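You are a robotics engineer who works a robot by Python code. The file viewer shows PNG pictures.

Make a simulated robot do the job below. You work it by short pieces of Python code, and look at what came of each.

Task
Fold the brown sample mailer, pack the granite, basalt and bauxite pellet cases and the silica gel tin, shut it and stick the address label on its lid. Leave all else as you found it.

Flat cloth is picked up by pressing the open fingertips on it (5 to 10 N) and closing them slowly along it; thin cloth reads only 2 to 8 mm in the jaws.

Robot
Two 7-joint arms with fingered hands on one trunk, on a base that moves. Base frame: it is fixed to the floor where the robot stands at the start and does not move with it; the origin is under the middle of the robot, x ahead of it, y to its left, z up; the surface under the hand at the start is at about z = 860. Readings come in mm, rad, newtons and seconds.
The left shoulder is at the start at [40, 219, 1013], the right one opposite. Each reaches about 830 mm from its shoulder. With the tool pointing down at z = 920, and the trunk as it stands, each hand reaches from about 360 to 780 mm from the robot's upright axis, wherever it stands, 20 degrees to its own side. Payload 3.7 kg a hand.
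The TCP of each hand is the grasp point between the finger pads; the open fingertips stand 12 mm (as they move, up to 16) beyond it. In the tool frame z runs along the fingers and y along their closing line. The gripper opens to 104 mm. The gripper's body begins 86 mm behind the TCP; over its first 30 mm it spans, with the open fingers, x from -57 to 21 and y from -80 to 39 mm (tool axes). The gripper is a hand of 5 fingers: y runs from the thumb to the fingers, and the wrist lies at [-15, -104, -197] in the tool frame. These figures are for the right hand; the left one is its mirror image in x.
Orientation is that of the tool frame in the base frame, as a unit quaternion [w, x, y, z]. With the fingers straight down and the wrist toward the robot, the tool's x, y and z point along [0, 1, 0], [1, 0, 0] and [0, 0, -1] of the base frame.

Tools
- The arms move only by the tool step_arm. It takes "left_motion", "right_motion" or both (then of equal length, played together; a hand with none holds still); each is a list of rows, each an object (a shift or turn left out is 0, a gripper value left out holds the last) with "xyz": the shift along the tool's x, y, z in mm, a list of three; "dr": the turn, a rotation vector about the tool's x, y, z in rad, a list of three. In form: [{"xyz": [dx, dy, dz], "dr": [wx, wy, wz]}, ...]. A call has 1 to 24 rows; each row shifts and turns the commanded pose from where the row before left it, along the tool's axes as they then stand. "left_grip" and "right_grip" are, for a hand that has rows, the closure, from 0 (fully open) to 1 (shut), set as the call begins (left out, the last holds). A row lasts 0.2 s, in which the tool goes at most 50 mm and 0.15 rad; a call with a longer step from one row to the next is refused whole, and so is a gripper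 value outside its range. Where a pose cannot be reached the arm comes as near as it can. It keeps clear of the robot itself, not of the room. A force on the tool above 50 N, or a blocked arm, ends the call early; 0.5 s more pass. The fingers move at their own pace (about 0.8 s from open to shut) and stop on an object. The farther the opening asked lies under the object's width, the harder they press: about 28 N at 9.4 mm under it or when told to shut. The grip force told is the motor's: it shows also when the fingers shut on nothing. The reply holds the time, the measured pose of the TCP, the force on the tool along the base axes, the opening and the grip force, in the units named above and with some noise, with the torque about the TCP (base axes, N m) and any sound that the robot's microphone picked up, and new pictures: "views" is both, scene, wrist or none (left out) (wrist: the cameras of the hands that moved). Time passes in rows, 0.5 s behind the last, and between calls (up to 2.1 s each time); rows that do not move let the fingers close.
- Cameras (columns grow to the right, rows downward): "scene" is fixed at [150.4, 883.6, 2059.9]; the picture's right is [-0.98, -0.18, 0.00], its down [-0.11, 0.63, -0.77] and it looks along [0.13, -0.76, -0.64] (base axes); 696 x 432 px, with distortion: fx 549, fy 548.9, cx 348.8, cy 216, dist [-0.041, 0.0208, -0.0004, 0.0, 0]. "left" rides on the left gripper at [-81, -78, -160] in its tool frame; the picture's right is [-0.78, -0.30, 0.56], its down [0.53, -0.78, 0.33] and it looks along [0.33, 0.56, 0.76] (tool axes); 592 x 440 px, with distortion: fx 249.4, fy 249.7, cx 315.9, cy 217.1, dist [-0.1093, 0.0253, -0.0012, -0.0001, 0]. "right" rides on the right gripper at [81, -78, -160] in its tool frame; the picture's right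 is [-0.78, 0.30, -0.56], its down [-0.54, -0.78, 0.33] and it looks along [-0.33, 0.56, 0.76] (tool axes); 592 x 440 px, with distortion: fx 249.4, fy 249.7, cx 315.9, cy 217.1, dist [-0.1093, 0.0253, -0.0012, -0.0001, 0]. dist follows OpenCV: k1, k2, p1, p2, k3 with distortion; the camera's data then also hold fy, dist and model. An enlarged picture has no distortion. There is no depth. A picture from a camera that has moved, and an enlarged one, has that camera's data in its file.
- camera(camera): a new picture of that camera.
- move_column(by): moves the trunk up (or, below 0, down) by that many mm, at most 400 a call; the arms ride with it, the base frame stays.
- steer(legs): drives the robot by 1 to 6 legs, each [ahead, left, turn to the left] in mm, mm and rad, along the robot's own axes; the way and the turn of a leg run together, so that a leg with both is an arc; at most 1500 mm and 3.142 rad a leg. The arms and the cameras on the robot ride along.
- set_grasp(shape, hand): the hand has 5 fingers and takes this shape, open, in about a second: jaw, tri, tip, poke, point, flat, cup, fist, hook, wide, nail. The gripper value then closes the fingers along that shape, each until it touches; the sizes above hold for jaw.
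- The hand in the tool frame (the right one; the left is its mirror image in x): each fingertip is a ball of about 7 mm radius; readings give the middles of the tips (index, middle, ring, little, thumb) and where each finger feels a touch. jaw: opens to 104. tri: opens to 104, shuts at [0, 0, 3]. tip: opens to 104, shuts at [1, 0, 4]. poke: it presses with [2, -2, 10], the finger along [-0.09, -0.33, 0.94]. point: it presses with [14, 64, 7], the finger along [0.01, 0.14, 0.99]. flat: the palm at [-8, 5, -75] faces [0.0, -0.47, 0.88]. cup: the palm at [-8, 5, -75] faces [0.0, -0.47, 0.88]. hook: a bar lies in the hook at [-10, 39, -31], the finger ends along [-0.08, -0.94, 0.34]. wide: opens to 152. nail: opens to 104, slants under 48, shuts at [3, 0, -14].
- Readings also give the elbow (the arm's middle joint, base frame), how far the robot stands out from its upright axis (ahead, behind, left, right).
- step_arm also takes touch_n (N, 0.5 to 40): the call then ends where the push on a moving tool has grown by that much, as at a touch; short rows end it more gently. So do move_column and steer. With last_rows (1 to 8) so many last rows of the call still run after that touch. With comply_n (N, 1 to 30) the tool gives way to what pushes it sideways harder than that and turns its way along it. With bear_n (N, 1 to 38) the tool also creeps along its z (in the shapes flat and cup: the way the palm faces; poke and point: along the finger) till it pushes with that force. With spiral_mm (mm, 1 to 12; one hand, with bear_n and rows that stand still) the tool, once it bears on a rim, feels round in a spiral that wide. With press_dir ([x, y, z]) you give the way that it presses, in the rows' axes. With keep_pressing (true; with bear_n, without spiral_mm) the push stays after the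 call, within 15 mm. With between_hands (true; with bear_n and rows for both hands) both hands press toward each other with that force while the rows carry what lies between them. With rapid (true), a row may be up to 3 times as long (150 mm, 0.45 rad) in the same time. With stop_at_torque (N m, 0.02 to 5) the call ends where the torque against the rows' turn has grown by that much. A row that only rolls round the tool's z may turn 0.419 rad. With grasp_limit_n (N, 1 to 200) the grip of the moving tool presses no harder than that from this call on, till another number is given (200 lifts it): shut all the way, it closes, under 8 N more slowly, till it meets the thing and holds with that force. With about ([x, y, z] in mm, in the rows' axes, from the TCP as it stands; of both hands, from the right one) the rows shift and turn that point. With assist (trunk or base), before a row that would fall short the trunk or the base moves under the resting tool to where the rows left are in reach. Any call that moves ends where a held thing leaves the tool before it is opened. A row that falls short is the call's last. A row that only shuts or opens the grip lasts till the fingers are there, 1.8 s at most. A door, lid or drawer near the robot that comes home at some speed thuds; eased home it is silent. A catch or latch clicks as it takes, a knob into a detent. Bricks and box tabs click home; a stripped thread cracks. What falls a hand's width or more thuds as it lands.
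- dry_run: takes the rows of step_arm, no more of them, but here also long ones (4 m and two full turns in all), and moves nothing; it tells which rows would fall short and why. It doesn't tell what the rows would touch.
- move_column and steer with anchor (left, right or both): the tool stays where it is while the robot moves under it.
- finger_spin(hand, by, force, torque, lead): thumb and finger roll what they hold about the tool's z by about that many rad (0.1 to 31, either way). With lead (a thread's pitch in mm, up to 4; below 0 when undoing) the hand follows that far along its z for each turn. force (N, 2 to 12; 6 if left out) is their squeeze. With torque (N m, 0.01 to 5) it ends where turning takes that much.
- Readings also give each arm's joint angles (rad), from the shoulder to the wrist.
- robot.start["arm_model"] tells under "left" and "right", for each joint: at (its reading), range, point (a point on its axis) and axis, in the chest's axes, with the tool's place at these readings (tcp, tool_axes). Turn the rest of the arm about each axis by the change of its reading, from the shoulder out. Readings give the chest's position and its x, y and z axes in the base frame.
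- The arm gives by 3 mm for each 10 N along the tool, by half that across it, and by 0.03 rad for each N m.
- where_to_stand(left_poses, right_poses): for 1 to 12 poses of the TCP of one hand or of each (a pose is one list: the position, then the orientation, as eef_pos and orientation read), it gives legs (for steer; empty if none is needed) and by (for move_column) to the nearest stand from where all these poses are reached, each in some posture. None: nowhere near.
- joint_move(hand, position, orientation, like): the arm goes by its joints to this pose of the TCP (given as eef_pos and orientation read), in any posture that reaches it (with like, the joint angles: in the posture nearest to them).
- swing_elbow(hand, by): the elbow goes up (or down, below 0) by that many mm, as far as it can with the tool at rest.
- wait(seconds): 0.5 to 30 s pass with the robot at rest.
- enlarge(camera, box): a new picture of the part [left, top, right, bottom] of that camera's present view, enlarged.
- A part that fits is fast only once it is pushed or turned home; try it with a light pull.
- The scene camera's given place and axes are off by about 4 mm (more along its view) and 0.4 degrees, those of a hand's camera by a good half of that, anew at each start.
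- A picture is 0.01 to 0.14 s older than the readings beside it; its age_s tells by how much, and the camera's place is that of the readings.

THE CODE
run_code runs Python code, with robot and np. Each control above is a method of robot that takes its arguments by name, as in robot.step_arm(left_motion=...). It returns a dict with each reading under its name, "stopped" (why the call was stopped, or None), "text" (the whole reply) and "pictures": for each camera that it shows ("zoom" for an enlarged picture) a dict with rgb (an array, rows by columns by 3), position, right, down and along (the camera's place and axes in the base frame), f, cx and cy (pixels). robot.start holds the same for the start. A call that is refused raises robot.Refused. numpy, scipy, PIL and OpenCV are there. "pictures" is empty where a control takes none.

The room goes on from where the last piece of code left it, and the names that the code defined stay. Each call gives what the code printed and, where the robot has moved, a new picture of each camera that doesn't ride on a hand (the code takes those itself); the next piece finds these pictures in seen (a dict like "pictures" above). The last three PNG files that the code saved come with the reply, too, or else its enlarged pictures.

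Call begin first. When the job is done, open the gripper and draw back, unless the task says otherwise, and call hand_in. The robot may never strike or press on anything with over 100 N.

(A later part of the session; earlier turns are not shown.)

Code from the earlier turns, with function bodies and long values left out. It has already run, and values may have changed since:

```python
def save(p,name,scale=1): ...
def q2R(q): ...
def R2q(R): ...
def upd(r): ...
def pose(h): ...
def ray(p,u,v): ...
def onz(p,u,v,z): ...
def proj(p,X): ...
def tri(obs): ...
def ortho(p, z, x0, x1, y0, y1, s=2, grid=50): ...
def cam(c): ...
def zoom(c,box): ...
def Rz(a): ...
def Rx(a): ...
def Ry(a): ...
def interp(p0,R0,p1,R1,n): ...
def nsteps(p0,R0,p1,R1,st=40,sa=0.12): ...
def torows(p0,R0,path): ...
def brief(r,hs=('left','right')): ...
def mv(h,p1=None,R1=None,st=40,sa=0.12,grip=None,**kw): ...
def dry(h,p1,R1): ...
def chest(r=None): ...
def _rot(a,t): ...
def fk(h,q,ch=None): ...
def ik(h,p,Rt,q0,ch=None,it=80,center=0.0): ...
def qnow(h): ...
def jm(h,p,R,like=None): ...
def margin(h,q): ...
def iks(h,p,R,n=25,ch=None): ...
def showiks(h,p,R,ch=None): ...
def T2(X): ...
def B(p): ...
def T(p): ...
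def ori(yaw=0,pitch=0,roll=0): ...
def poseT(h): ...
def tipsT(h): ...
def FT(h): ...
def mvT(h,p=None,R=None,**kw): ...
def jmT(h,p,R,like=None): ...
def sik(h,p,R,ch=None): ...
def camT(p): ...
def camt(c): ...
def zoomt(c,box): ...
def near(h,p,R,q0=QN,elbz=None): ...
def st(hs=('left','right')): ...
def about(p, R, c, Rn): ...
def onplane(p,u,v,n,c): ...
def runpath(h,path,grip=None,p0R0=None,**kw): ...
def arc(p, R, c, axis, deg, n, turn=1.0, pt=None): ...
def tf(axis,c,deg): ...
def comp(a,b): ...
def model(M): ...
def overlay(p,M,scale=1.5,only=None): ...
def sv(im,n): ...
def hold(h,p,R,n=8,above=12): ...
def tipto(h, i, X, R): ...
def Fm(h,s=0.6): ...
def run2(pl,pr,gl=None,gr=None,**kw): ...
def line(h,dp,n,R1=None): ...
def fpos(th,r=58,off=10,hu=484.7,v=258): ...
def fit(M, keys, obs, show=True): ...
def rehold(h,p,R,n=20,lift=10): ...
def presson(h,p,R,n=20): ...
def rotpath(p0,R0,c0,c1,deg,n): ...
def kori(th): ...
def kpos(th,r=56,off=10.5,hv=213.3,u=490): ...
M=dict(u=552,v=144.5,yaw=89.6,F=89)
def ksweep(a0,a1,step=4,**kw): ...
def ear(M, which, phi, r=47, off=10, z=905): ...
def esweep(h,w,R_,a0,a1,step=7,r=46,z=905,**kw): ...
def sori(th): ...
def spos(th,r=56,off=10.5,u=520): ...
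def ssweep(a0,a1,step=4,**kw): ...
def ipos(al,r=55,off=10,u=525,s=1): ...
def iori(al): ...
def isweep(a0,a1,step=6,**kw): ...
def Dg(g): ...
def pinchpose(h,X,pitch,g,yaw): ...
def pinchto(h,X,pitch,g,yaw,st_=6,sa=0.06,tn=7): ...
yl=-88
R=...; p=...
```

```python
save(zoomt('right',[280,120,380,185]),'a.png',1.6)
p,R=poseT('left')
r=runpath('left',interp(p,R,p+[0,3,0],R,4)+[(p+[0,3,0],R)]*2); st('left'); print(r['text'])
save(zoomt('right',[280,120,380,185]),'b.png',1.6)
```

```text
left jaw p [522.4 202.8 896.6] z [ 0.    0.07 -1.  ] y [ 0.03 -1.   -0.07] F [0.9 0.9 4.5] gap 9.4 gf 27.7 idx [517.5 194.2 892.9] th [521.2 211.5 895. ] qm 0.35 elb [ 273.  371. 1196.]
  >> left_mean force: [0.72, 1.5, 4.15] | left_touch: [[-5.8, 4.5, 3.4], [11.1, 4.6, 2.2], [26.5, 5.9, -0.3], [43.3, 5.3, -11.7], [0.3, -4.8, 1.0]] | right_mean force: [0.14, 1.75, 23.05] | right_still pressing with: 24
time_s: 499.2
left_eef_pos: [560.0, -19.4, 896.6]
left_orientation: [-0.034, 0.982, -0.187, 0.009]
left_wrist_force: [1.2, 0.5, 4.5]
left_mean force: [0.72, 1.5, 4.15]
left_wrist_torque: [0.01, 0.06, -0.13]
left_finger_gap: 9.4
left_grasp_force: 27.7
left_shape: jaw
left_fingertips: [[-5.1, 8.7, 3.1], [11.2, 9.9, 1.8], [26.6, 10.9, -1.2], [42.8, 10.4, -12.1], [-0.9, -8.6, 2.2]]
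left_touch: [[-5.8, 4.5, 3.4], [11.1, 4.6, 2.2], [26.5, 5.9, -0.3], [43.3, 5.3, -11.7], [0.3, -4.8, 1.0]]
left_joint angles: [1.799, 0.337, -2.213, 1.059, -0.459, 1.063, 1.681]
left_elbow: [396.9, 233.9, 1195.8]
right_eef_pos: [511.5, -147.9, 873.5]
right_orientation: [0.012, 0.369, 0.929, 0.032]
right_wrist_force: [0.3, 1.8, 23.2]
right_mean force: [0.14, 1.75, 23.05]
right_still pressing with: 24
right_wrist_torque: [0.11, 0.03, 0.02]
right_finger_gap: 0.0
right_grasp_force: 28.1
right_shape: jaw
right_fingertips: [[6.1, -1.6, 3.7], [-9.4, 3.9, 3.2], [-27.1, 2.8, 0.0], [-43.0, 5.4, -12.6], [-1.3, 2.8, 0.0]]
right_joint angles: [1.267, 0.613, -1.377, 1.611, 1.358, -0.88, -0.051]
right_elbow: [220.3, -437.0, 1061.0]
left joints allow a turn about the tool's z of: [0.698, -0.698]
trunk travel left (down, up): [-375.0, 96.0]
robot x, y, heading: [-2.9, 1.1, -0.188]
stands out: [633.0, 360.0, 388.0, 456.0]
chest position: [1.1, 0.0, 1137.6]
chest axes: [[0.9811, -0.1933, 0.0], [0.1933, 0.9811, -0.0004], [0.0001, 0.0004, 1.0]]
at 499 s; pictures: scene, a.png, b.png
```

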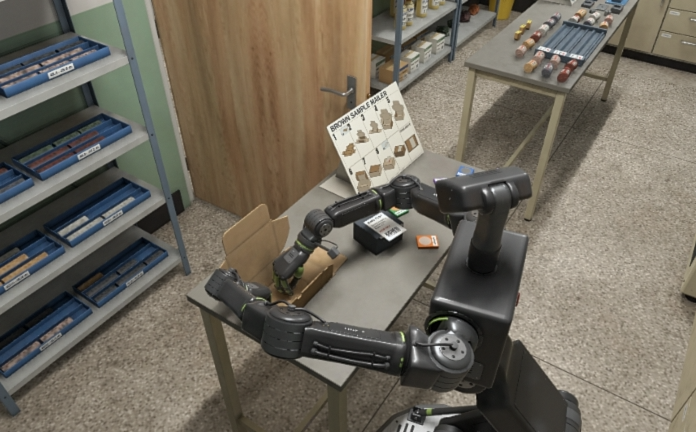

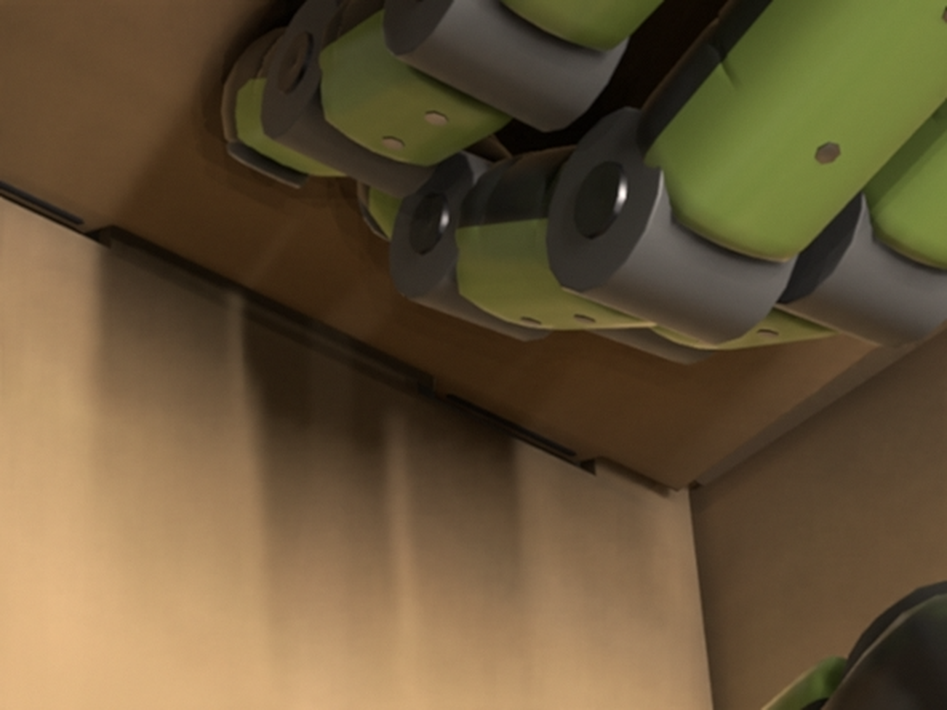

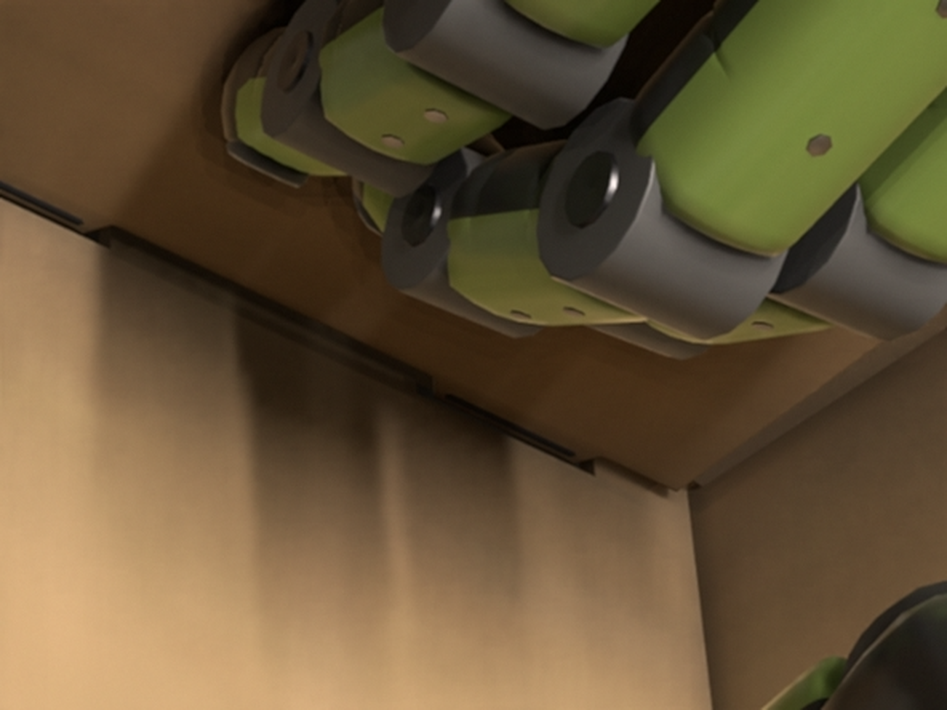

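```python
p,R=poseT('left')
r=runpath('left',interp(p,R,p+[0,0,-4],R,4)+[(p+[0,0,-4],R)]*2); st('left')
save(zoomt('right',[280,120,380,185]),'a.png',1.6)
p,R=poseT('left')
r=runpath('left',interp(p,R,p+[0,0,4],R,4),grip=0.85); st('left')
r=upd(robot.step_arm(left_motion=[{}]*4,left_grip=0.65)); st('left')
save(zoomt('right',[280,120,380,185]),'b.png',1.6)
```

```text
left jaw p [522.4 202.6 896.2] z [ 0.    0.07 -1.  ] y [ 0.03 -1.   -0.07] F [-1.   2.4 10.4] gap 9.4 gf 27.7 idx [516.8 193.6 893.3] th [521.3 211.3 894.6] qm 0.35 elb [ 270.  374. 1194.]
  >> left_mean force: [-0.82, 1.79, 10.41] | left_touch: [[-5.9, 4.2, 4.0], [11.7, 5.2, 2.1], [27.8, 4.6, -0.5], [43.3, 4.9, -12.6], [0.7, -5.4, 1.2]] | right_mean force: [0.92, 1.48, 22.11] | right_still pressing with: 24
left jaw p [522.2 203.5 896.5] z [ 0.    0.07 -1.  ] y [ 0.03 -1.   -0.07] F [ 1.  -0.9  0. ] gap 16.7 gf 0.1 idx [517.  192.1 892.5] th [521.5 216.4 894.7] qm 0.35 elb [ 270.  376. 1194.]
  >> right_still pressing with: 24
left jaw p [522.2 203.7 896.6] z [ 0.    0.06 -1.  ] y [ 0.03 -1.   -0.06] F [-0.2  0.3 -0.6] gap 36.6 gf 0.0 idx [516.7 178.9 890.3] th [522.5 229.7 895.3] qm 0.35 elb [ 270.  376. 1194.]
  >> left_mean force: [-0.18, 0.06, 0.01] | right_mean force: [-0.37, 1.21, 23.43] | right_still pressing with: 24
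at 503 s; pictures: scene, a.png, b.png
```

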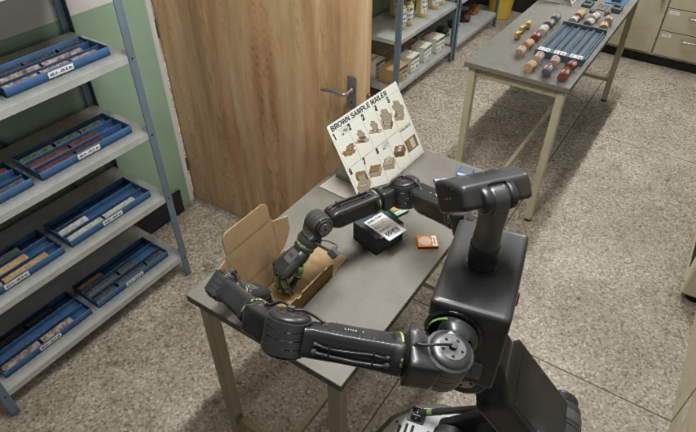

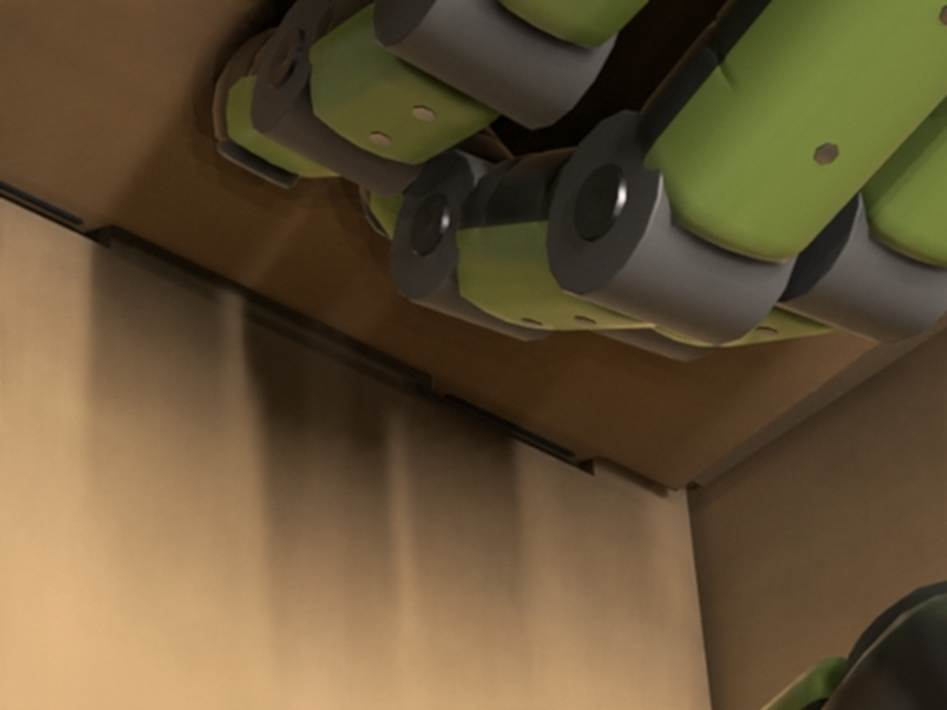

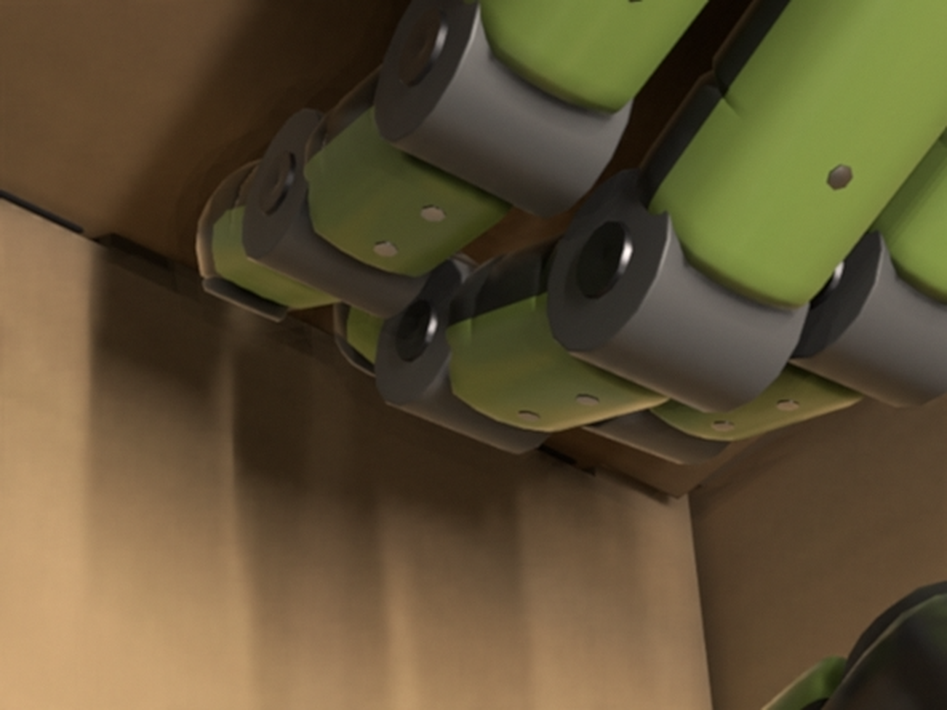

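```python
p,R=poseT('left'); r=mvT('left',p+[0,0,85],R,st=12)
M.update(sL=90,pL=90,iL=90)
Rc=camt('right'); sv(overlay(Rc,{**M,'F':87,'K':87},2),'a.png')
p,R=poseT('right'); r=mvT('right',p+[0,0,20],R,st=10); r=mvT('right',p+[0,0,105],R,st=25)
r=mvT('right',[520,-90,1000],ori(30,5))
upd(robot.set_grasp(shape='point',hand='right'))
Rl=ori(-68,3)
r=mvT('left',[528,148,975],Rl,grip=1.0); r=upd(robot.step_arm(left_motion=[{}]*2)); r=mvT('left',[528,148,884],Rl,st=15,touch_n=3); presson('left',[528,148,874],Rl,14)
RKr=ori(0,0,25); RFr=ori(65,5)
for R_,w in ((RKr,'KR'),(RFr,'FR')):
    q=qnow('right')
    for phi in (0,60,130): q=near('right',tipto('right',0,ear(M,w,phi),R_),R_,q)
sv(overlay(camt('left'),{**M,'F':87,'K':87},2),'b.png')
```

```text
left jaw p [528.6 147.4 873.6] z [ 0.02 -0.06 -1.  ] y [ 0.38 -0.92  0.06] F [-1.7  2.2 14.5] gap 0.0 gf 27.7 idx [523.1 141.7 869.6] th [528.  148.1 872.6] qm 0.34 elb [ 261.  384. 1192.]
  >> left_mean force: [-1.35, 2.01, 12.82] | left_still pressing with: 14 | right_mean force: [0.01, -0.08, 0.07]
right [ 1.14   0.974 -1.247  1.972  0.831 -1.038  1.439] err 0.0 0.000 m 0.54 elb [ 313. -414. 1060.]
right [ 1.113  0.983 -1.256  2.139  0.74  -1.131  1.58 ] err 0.0 0.000 m 0.37 elb [ 309. -417. 1056.]
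right [ 1.133  0.802 -1.277  2.103  0.669 -1.25   1.664] err 0.0 0.000 m 0.41 elb [ 340. -370. 1041.]
right [ 1.191  1.263 -1.311  2.158  1.459 -0.814 -0.058] err 0.0 0.000 m 0.35 elb [ 253. -473. 1098.]
right [ 1.219  1.136 -1.304  1.98   1.506 -0.85  -0.134] err 0.0 0.000 m 0.53 elb [ 284. -449. 1088.]
right [ 1.251  0.971 -1.326  1.937  1.383 -0.88   0.021] err 0.0 0.000 m 0.58 elb [ 320. -412. 1079.]
at 522 s; pictures: scene, a.png, b.png
```

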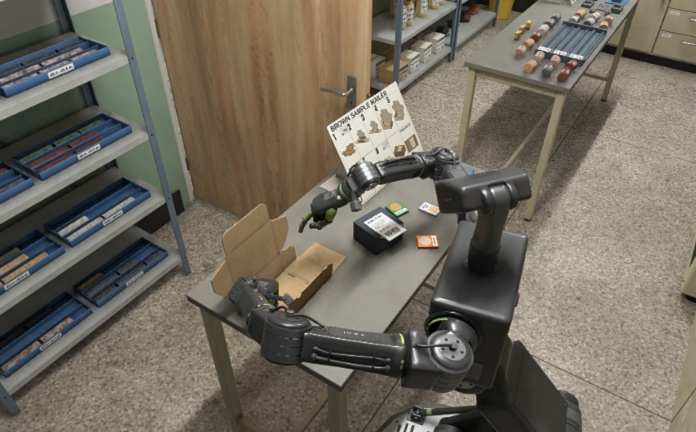

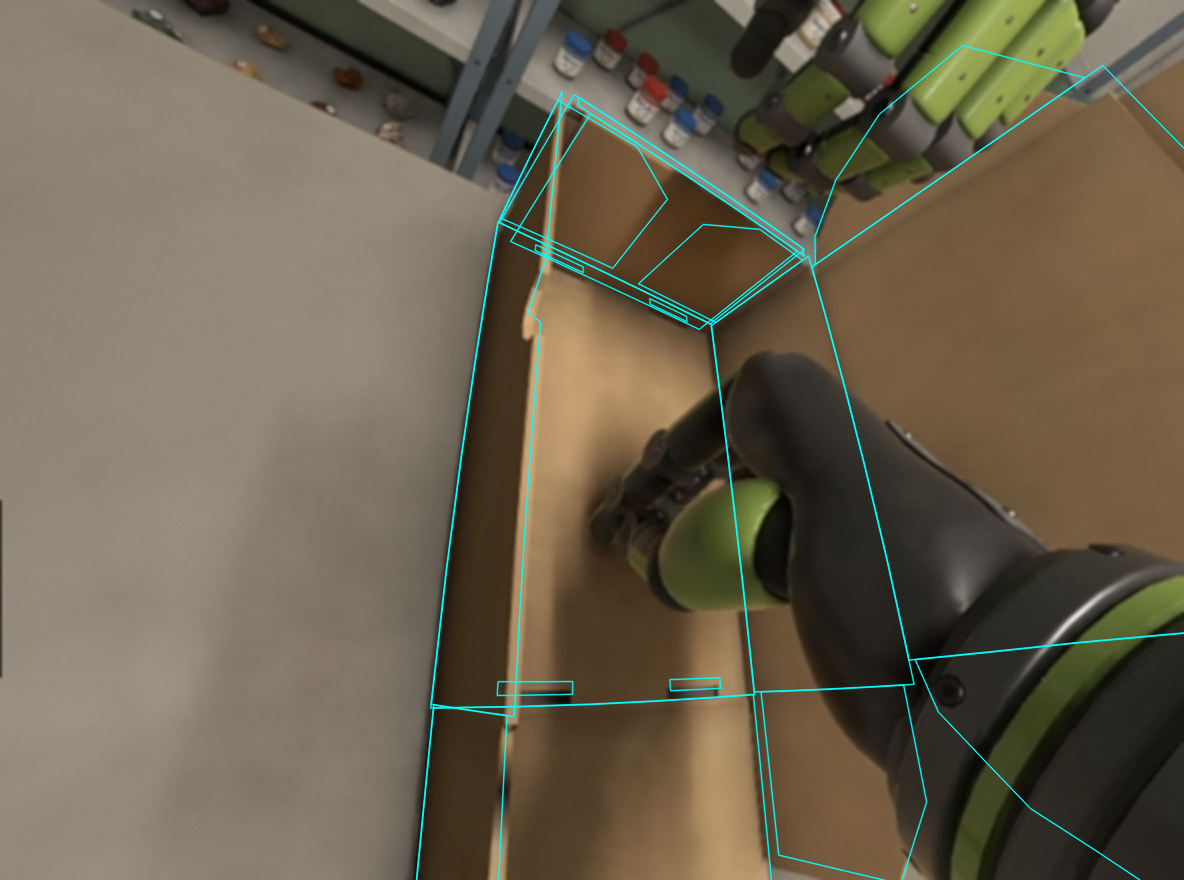

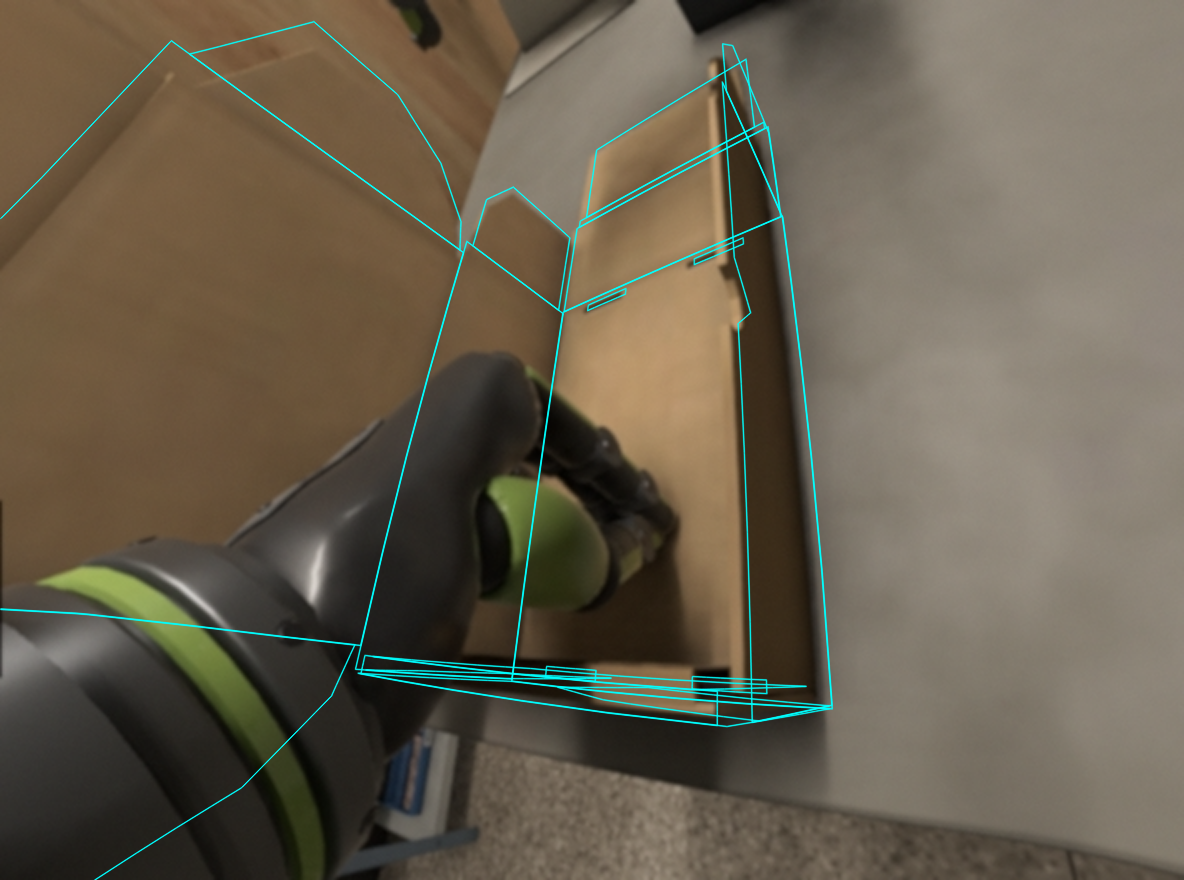

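```python
M.update(F=87,K=86,u=535.5)
r=mvT('right',tipto('right',0,[623,-105,940],RKr),RKr,st=30)
r=mvT('right',tipto('right',0,[623,-90,905],RKr),RKr,st=10,touch_n=3)
r=mvT('right',tipto('right',0,[623,-43,905],RKr),RKr,st=6,touch_n=2); st('right')
sv(overlay(camt('right'),M,1.5),'a.png')
if not r['stopped']:
    r=esweep('right','KR',RKr,-9,60,touch_n=5); print(r['stopped'],Fm('right').round(2),tipsT('right')[0].round(1))
if not r['stopped']:
    r=esweep('right','KR',RKr,60,130,touch_n=5); print(r['stopped'],Fm('right').round(2),tipsT('right')[0].round(1))
    r=esweep('right','KR',RKr,130,75,step=10)
    p,R=poseT('right'); r=mvT('right',p+[-10,-25,10],R)
    sv(overlay(zoomt('right',[150,100,330,300]),{**M,'eKR':92},1.6),'b.png')
```

```text
right point p [561.7 -55.  898.4] z [ 0.01  0.42 -0.91] y [ 1.   -0.01  0.01] F [-0.5  0.2  0.7] gap 95.9 gf 0.1 idx [623.9 -43.3 904.9] th [592.1 -51.  930. ] qm 0.58 elb [ 317. -408. 1056.]
  >> left_still pressing with: 14
None [ 1.87 -0.78  0.13] [570.5 -27.3 904.4]
None [-0.51 -0.98 -0.45] [560.9  27.  905.7]
at 538 s; pictures: scene, a.png, b.png
```

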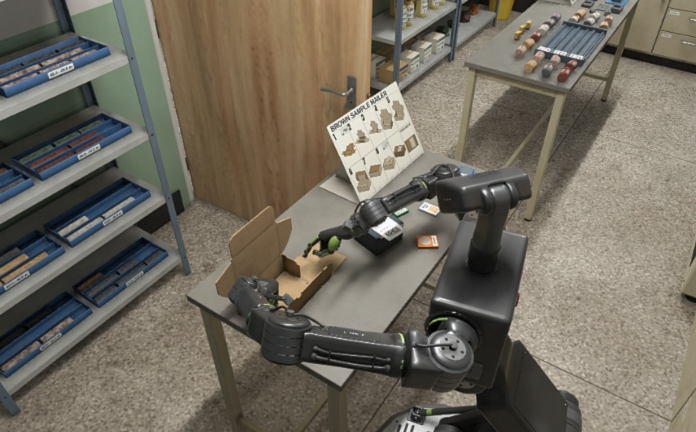

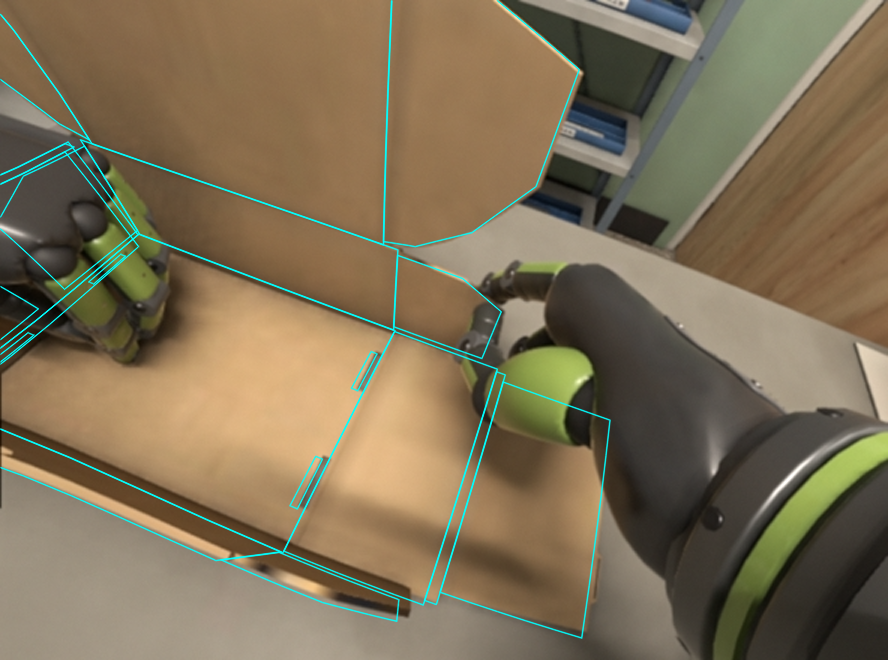

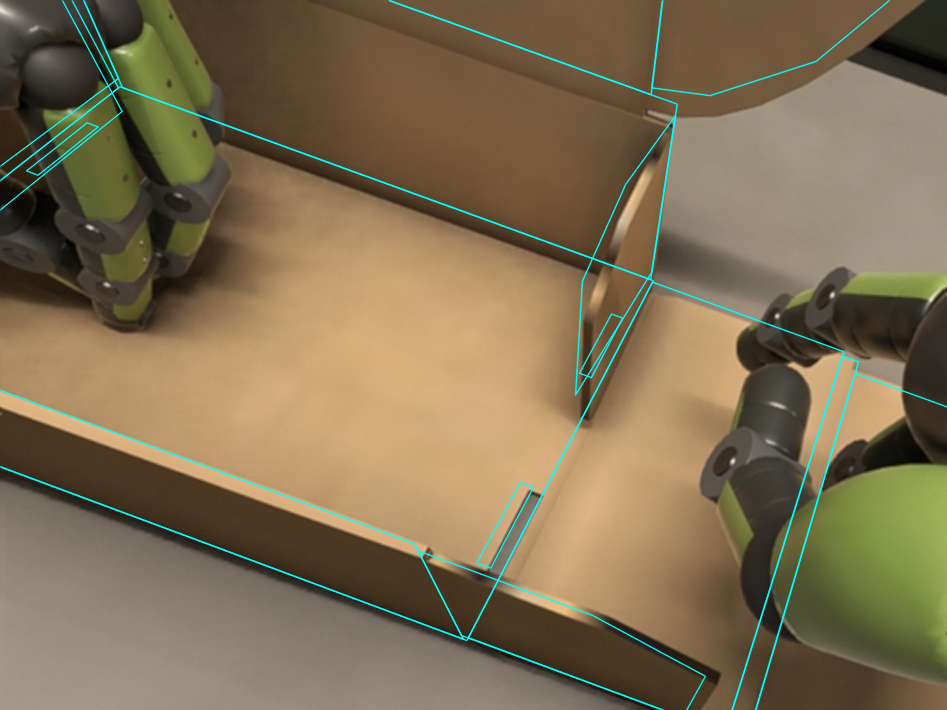

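```python
M.update(v=102.5,u=535,K=89,F=88,eKR=92)
r=mvT('right',tipto('right',0,[560,-80,965],RKr),RKr,st=25)
r=mvT('right',tipto('right',0,[445,-75,965],RFr),RFr,st=30); st('right')
r=mvT('right',tipto('right',0,[448,-45,905],RFr),RFr,st=10,touch_n=2.5); st('right')
if not r['stopped']:
    r=esweep('right','FR',RFr,-7,60,touch_n=5); print(r['stopped'],Fm('right').round(2),tipsT('right')[0].round(1))
if not r['stopped']:
    r=esweep('right','FR',RFr,60,131,touch_n=5); print(r['stopped'],Fm('right').round(2),tipsT('right')[0].round(1))
    r=esweep('right','FR',RFr,131,70,step=10)
    p,R=poseT('right'); r=mvT('right',p+[0,-30,40],R)
    M['eFR']=92
    sv(overlay(zoomt('left',[250,20,430,200]),M,1.5),'b.png')
    sv(overlay(zoomt('scene',[220,220,360,340]),{**M,'v':99.5},1.5),'c.png')
```

```text
right point p [ 431.2 -139.   959.7] z [ 0.04  0.08 -1.  ] y [0.42 0.9  0.09] F [-0.3  0.3 -0.5] gap 0.1 gf 0.0 idx [445.1 -76.9 965.9] th [ 427.7 -106.3  989.1] qm 0.31 elb [ 225. -493. 1115.]
  >> left_still pressing with: 14
right point p [ 434.2 -106.1  898.6] z [ 0.04  0.08 -1.  ] y [0.43 0.9  0.09] F [-0.3 -0.3  0.4] gap 0.1 gf 0.1 idx [448.3 -44.1 904.4] th [431.  -73.3 927.9] qm 0.33 elb [ 248. -474. 1092.]
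  >> left_still pressing with: 14
None [-0.02 -0.81 -0.43] [502.7 -30.  904.3]
None [ 0.35 -1.    0.19] [506.9  23.5 904.6]
at 554 s; pictures: scene, b.png, c.png
```

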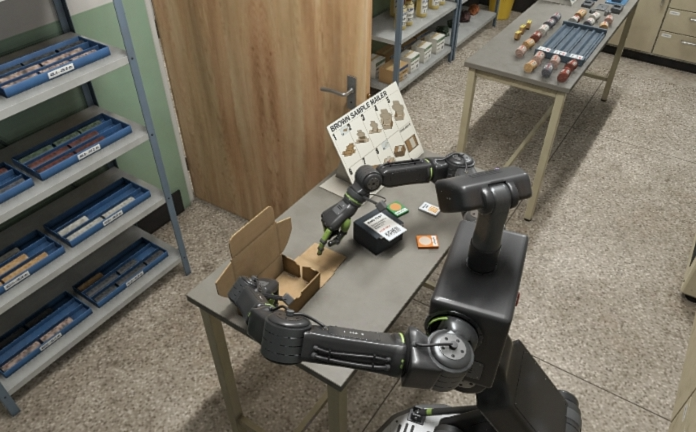

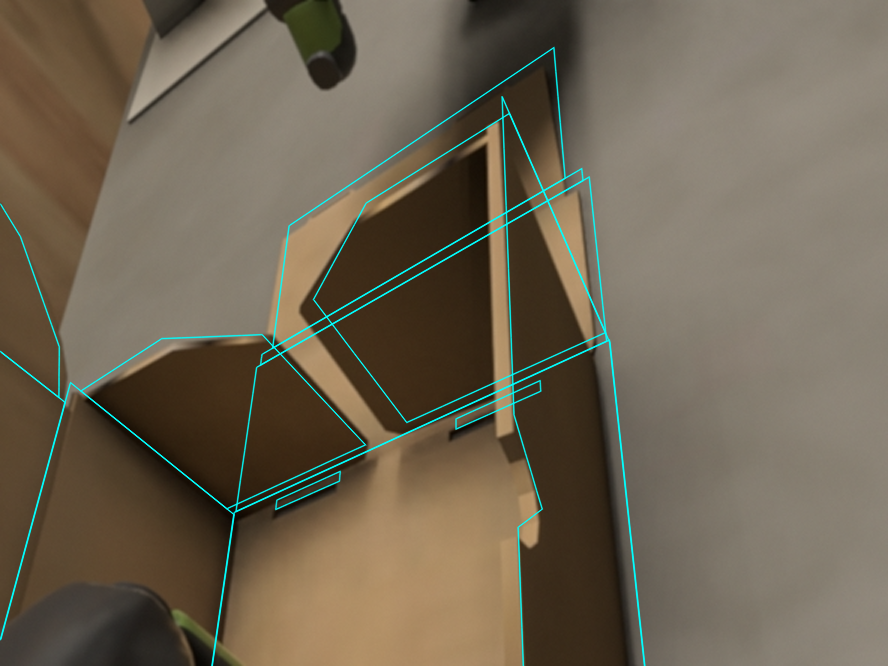

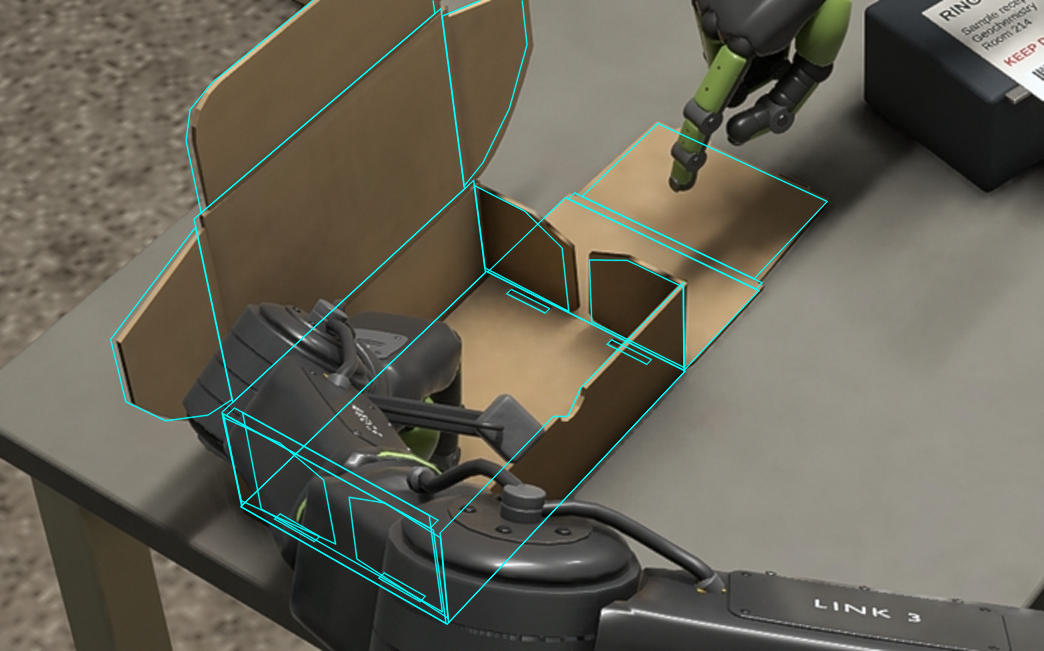

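```python
r=mvT('right',[540,-150,990],ori(85,20)); upd(robot.set_grasp(shape='nail',hand='right'))
r=upd(robot.step_arm(right_motion=[{}]*4,right_grip=0.56)); st('right'); print(r['right_fingertips'])
p,R=poseT('left'); r=mvT('left',p+[0,0,20],R,st=10); r=mvT('left',p+[0,0,95],R,st=25)
Rl=ori(-96,0)
r=mvT('left',[520,201,968],Rl,grip=0.6); st('left')
r=mvT('left',[520,201,905],Rl,st=10,touch_n=3)
r=upd(robot.step_arm(left_motion=[{}]*6,left_grip=1.0)); st('left')
p,R=poseT('left'); PL0=(p,R)
r=mvT('left',p+[0,25,1],R,st=6)
p,R=poseT('left'); PL0=(p,R)
r=runpath('left',arc(p,R,[535,232,859],[-1,0,0],10,6)); st('left')
M.update(v=127.5)
Rc=camt('right'); sv(overlay(Rc,M,1.5),'a.png')
Sc=zoomt('scene',[200,200,380,360]); sv(overlay(Sc,{**M,'v':124},1.5),'b.png')
```

```text
right nail p [ 541.  -150.2  989.7] z [ 0.03  0.34 -0.94] y [0.08 0.94 0.34] F [ 1.  -0.3 -0.2] gap 44.5 gf 0.1 idx [ 542.4 -126.3 1013.3] th [ 536.3 -183.8  992.6] qm 0.64 elb [ 286. -449. 1088.]
  >> left_mean force: [-0.72, 1.49, 13.68] | left_still pressing with: 14 | right_mean force: [0.04, -0.09, -0.22]
[[0.8, 30.5, -14.1], [-9.2, -4.7, -46.7], [-24.7, -6.8, -55.5], [-37.3, -8.1, -61.3], [1.7, -30.9, -14.2]]
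left jaw p [519.8 202.  967.9] z [-0.   -0.01 -1.  ] y [-0.11 -0.99  0.01] F [ 0.3  0.7 -0.4] gap 41.2 gf 0.1 idx [510.5 174.9 964.3] th [523.5 230.8 964.6] qm 0.49 elb [ 263.  378. 1208.]
left jaw p [520.5 201.5 904.2] z [-0.  0. -1.] y [-0.1  -0.99 -0.  ] F [-0.1 -0.1 -1. ] gap 0.6 gf 28.1 idx [513.2 194.2 899.6] th [518.2 212.2 902.8] qm 0.47 elb [ 268.  376. 1178.]
  >> left_mean force: [0.04, 0.04, -0.11] | left_touch: [[-7.0, 4.0, 4.9], [9.8, 0.8, 2.8], [26.8, -3.4, 0.2], -, [-2.6, -6.6, 1.8]] | right_mean force: [0.03, 0.05, 0.02]
left jaw p [521.4 234.7 905.8] z [ 0.   -0.16 -0.99] y [-0.1  -0.98  0.16] F [ 0.2  0.1 -0.9] gap 0.1 gf 28.0 idx [514.1 225.6 902.6] th [521.2 244.1 902.4] qm 0.55 elb [ 258.  397. 1155.]
  >> left_touch: [[-5.5, 5.9, 4.4], [10.1, 1.6, 3.9], [26.2, -0.5, -0.5], [41.3, -3.6, -13.6], [-0.8, -5.3, 2.8]]
at 571 s; pictures: scene, a.png, b.png
```

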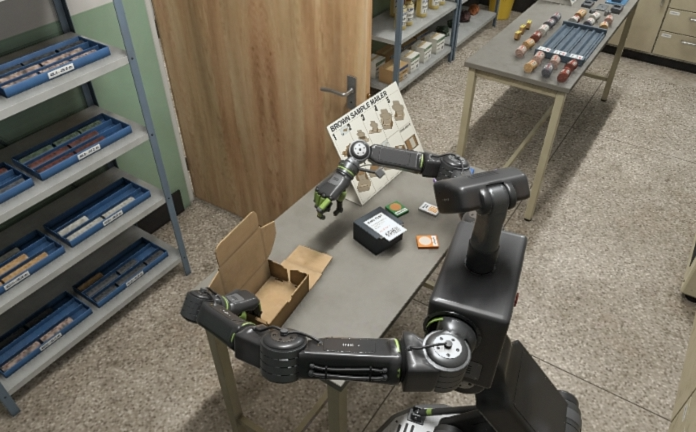

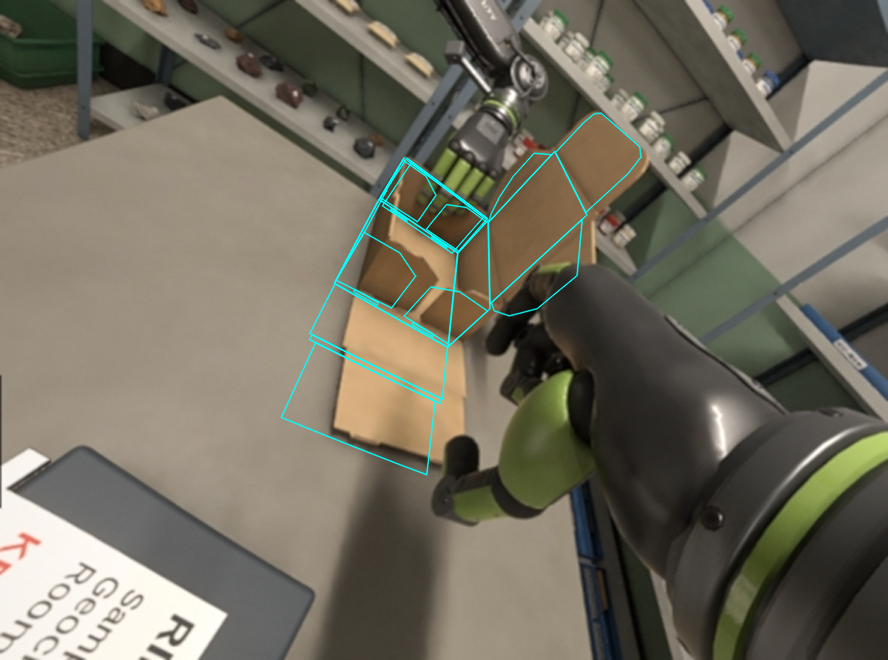

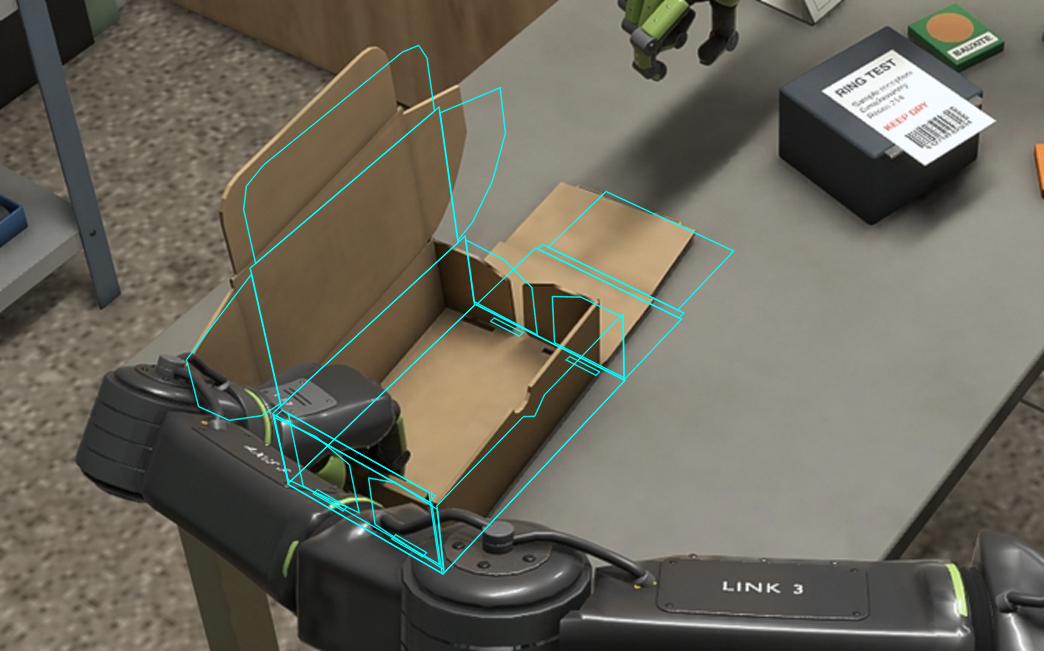

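```python
Sc2=dict(Sc); Sc2['position']=Sc['position']+np.array([0,3.3,0])
X,e_=tri([(Rc,332/1.5,429/1.5),(Sc2,695/1.5,231/1.5)]); print(X,e_)
Zr=zoomt('right',[200,200,340,330]); save(Zr,'a.png',1.6)
print(onz(Sc2,562/1.5,183/1.5,X[2]))
```

```text
[ 508.799 -124.103  867.772] [1.1939420266880763, 1.1939420266880332]
[ 625.709 -111.048  867.772]
at 571 s; pictures: a.png
```

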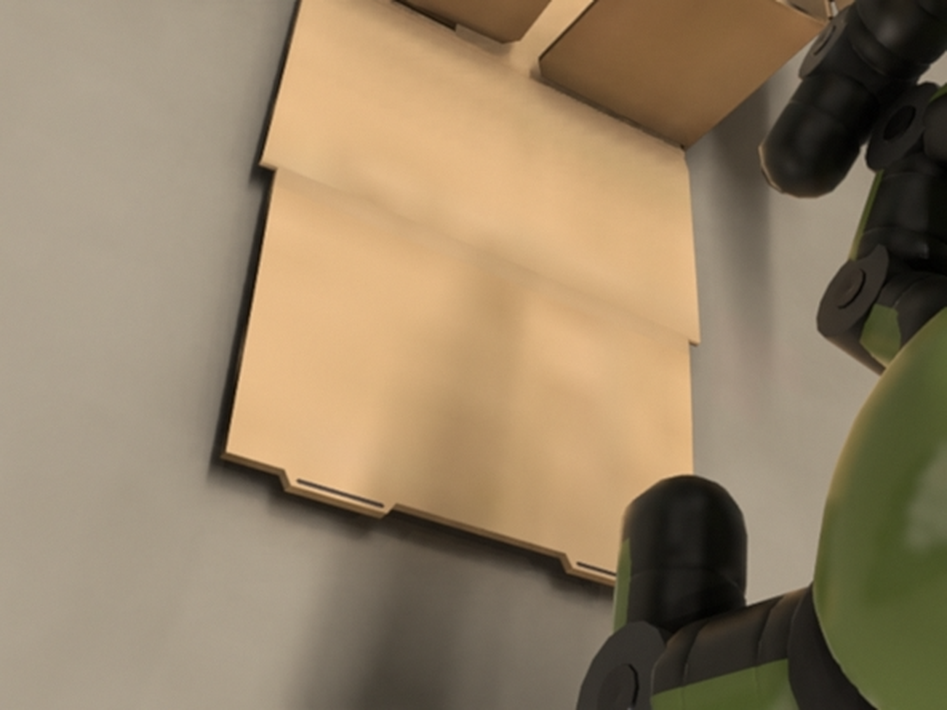

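```python
p,R=poseT('left')
r=runpath('left',arc(p,R,[535,232,859],[-0.993,-0.115,0],7,5)); st('left')
r=upd(robot.wait(seconds=0.6))
Zr=zoomt('right',[200,180,340,330]); save(Zr,'a.png',1.6)
Sc=zoomt('scene',[250,210,370,300]); Sc['position']=Sc['position']+np.array([0,3.3,0]); save(Sc,'b.png',1.6)
```

```text
left jaw p [521.6 240.9 905.3] z [ 0.01 -0.28 -0.96] y [-0.11 -0.95  0.28] F [0.4 0.4 0.2] gap 0.0 gf 28.0 idx [514.3 231.4 903.2] th [521.5 249.8 900.8] qm 0.60 elb [ 254.  403. 1134.]
  >> left_touch: [[-6.0, 4.7, 4.0], [11.3, 1.8, 3.4], [25.4, -1.3, 0.7], [41.1, -2.4, -13.3], [0.1, -6.7, 3.2]]
at 573 s; pictures: scene, a.png, b.png
```

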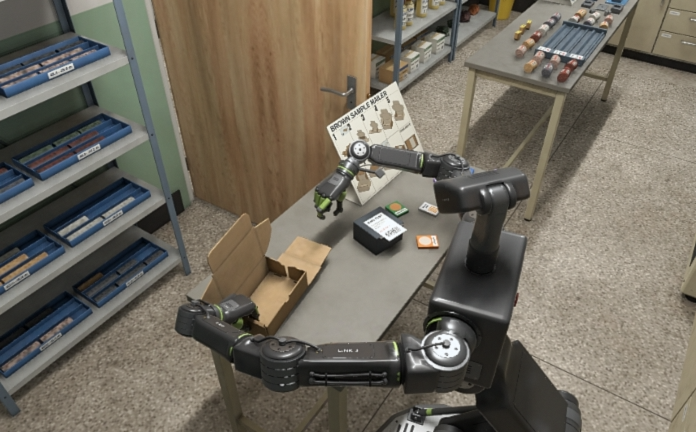

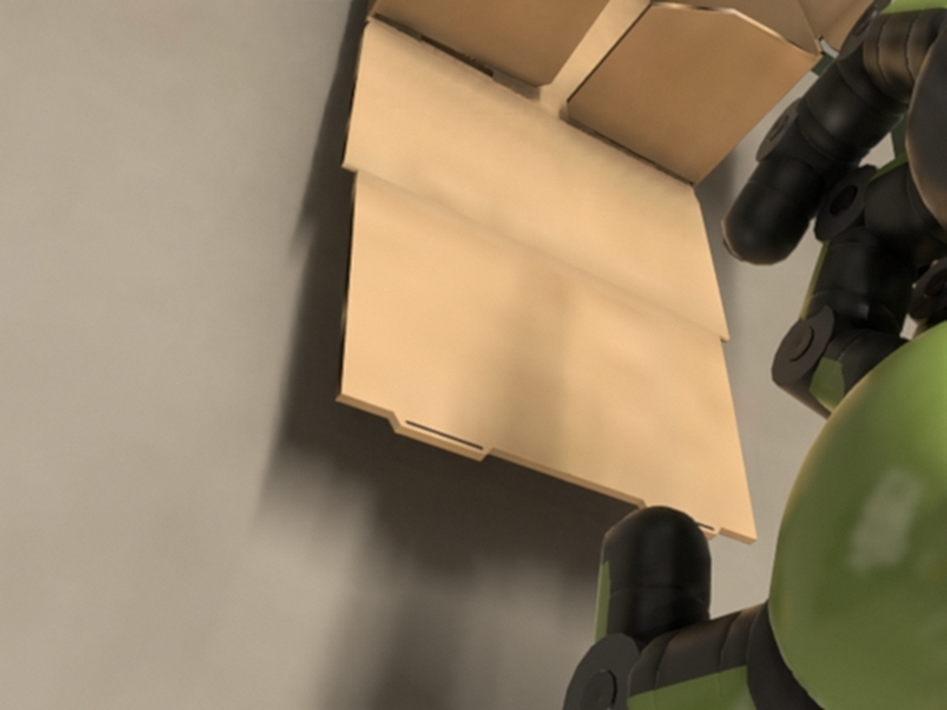

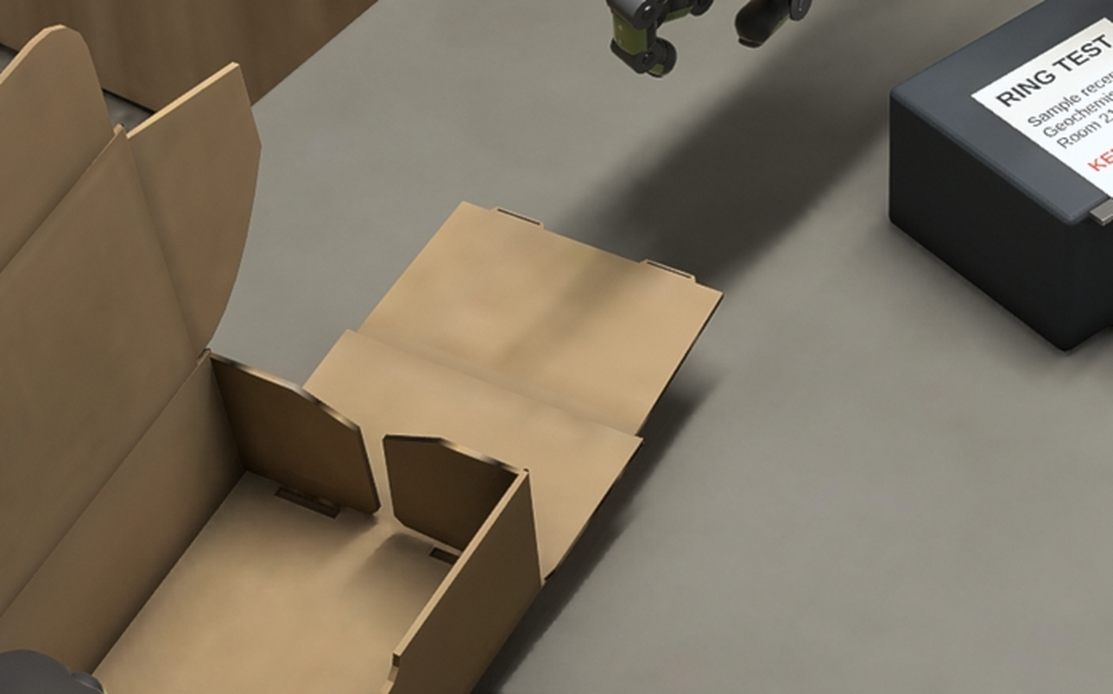

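```python
A_,e1=tri([(Zr,340/1.6,394/1.6),(Sc,723/1.6,293/1.6)]); B_,e2=tri([(Zr,756/1.6,538/1.6),(Sc,463/1.6,201/1.6)]); print(A_,e1,B_,e2)
yawb=np.degrees(np.arctan2(B_[1]-A_[1],B_[0]-A_[0])); mid=(A_+B_)/2; print(yawb,mid)
ev=np.array([-np.sin(np.radians(yawb)),np.cos(np.radians(yawb)),0])
Rh=ori(90+yawb,30)
zt=mid[2]-3-7.5-5
r=mvT('right',tipto('right',4,[*(mid-22*ev)[:2],zt+40],Rh),Rh,st=25); st('right')
r=mvT('right',tipto('right',4,[*(mid-22*ev)[:2],zt],Rh),Rh,st=6,touch_n=2); st('right')
save(zoomt('right',[200,180,400,360]),'a.png',1.6)
```

```text
[ 508.805 -120.207  909.524] [1.3723665239575997, 1.372366523957643] [ 628.427 -108.114  908.464] [0.7298052026335475, 0.729805202633373]
5.772251671481106 [ 568.616 -114.16   908.994]
right nail p [ 567.9 -101.6  937. ] z [-0.05  0.5  -0.87] y [-0.09  0.86  0.5 ] F [-0.4  0.6  0.1] gap 44.5 gf 0.1 idx [565.1 -82.4 964.4] th [ 569.5 -135.5  933.9] qm 0.52 elb [ 322. -393. 1044.]
  >> left_touch: [[-6.1, 3.8, 3.9], [11.2, 0.8, 2.9], [26.7, -0.6, -0.2], [41.3, -0.8, -13.1], [1.4, -6.9, 3.4]]
right nail p [ 570.7 -102.7  897.8] z [-0.05  0.5  -0.87] y [-0.09  0.86  0.5 ] F [-0.3  0.5  0. ] gap 44.5 gf 0.0 idx [567.9 -83.5 925.2] th [ 572.4 -136.5  894.7] qm 0.50 elb [ 322. -391. 1032.]
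  >> left_touch: [[-6.5, 4.1, 3.9], [11.0, 1.7, 2.7], [26.3, -1.6, -0.2], [42.0, -1.1, -13.8], [0.9, -7.4, 2.9]]
at 578 s; pictures: scene, a.png
```

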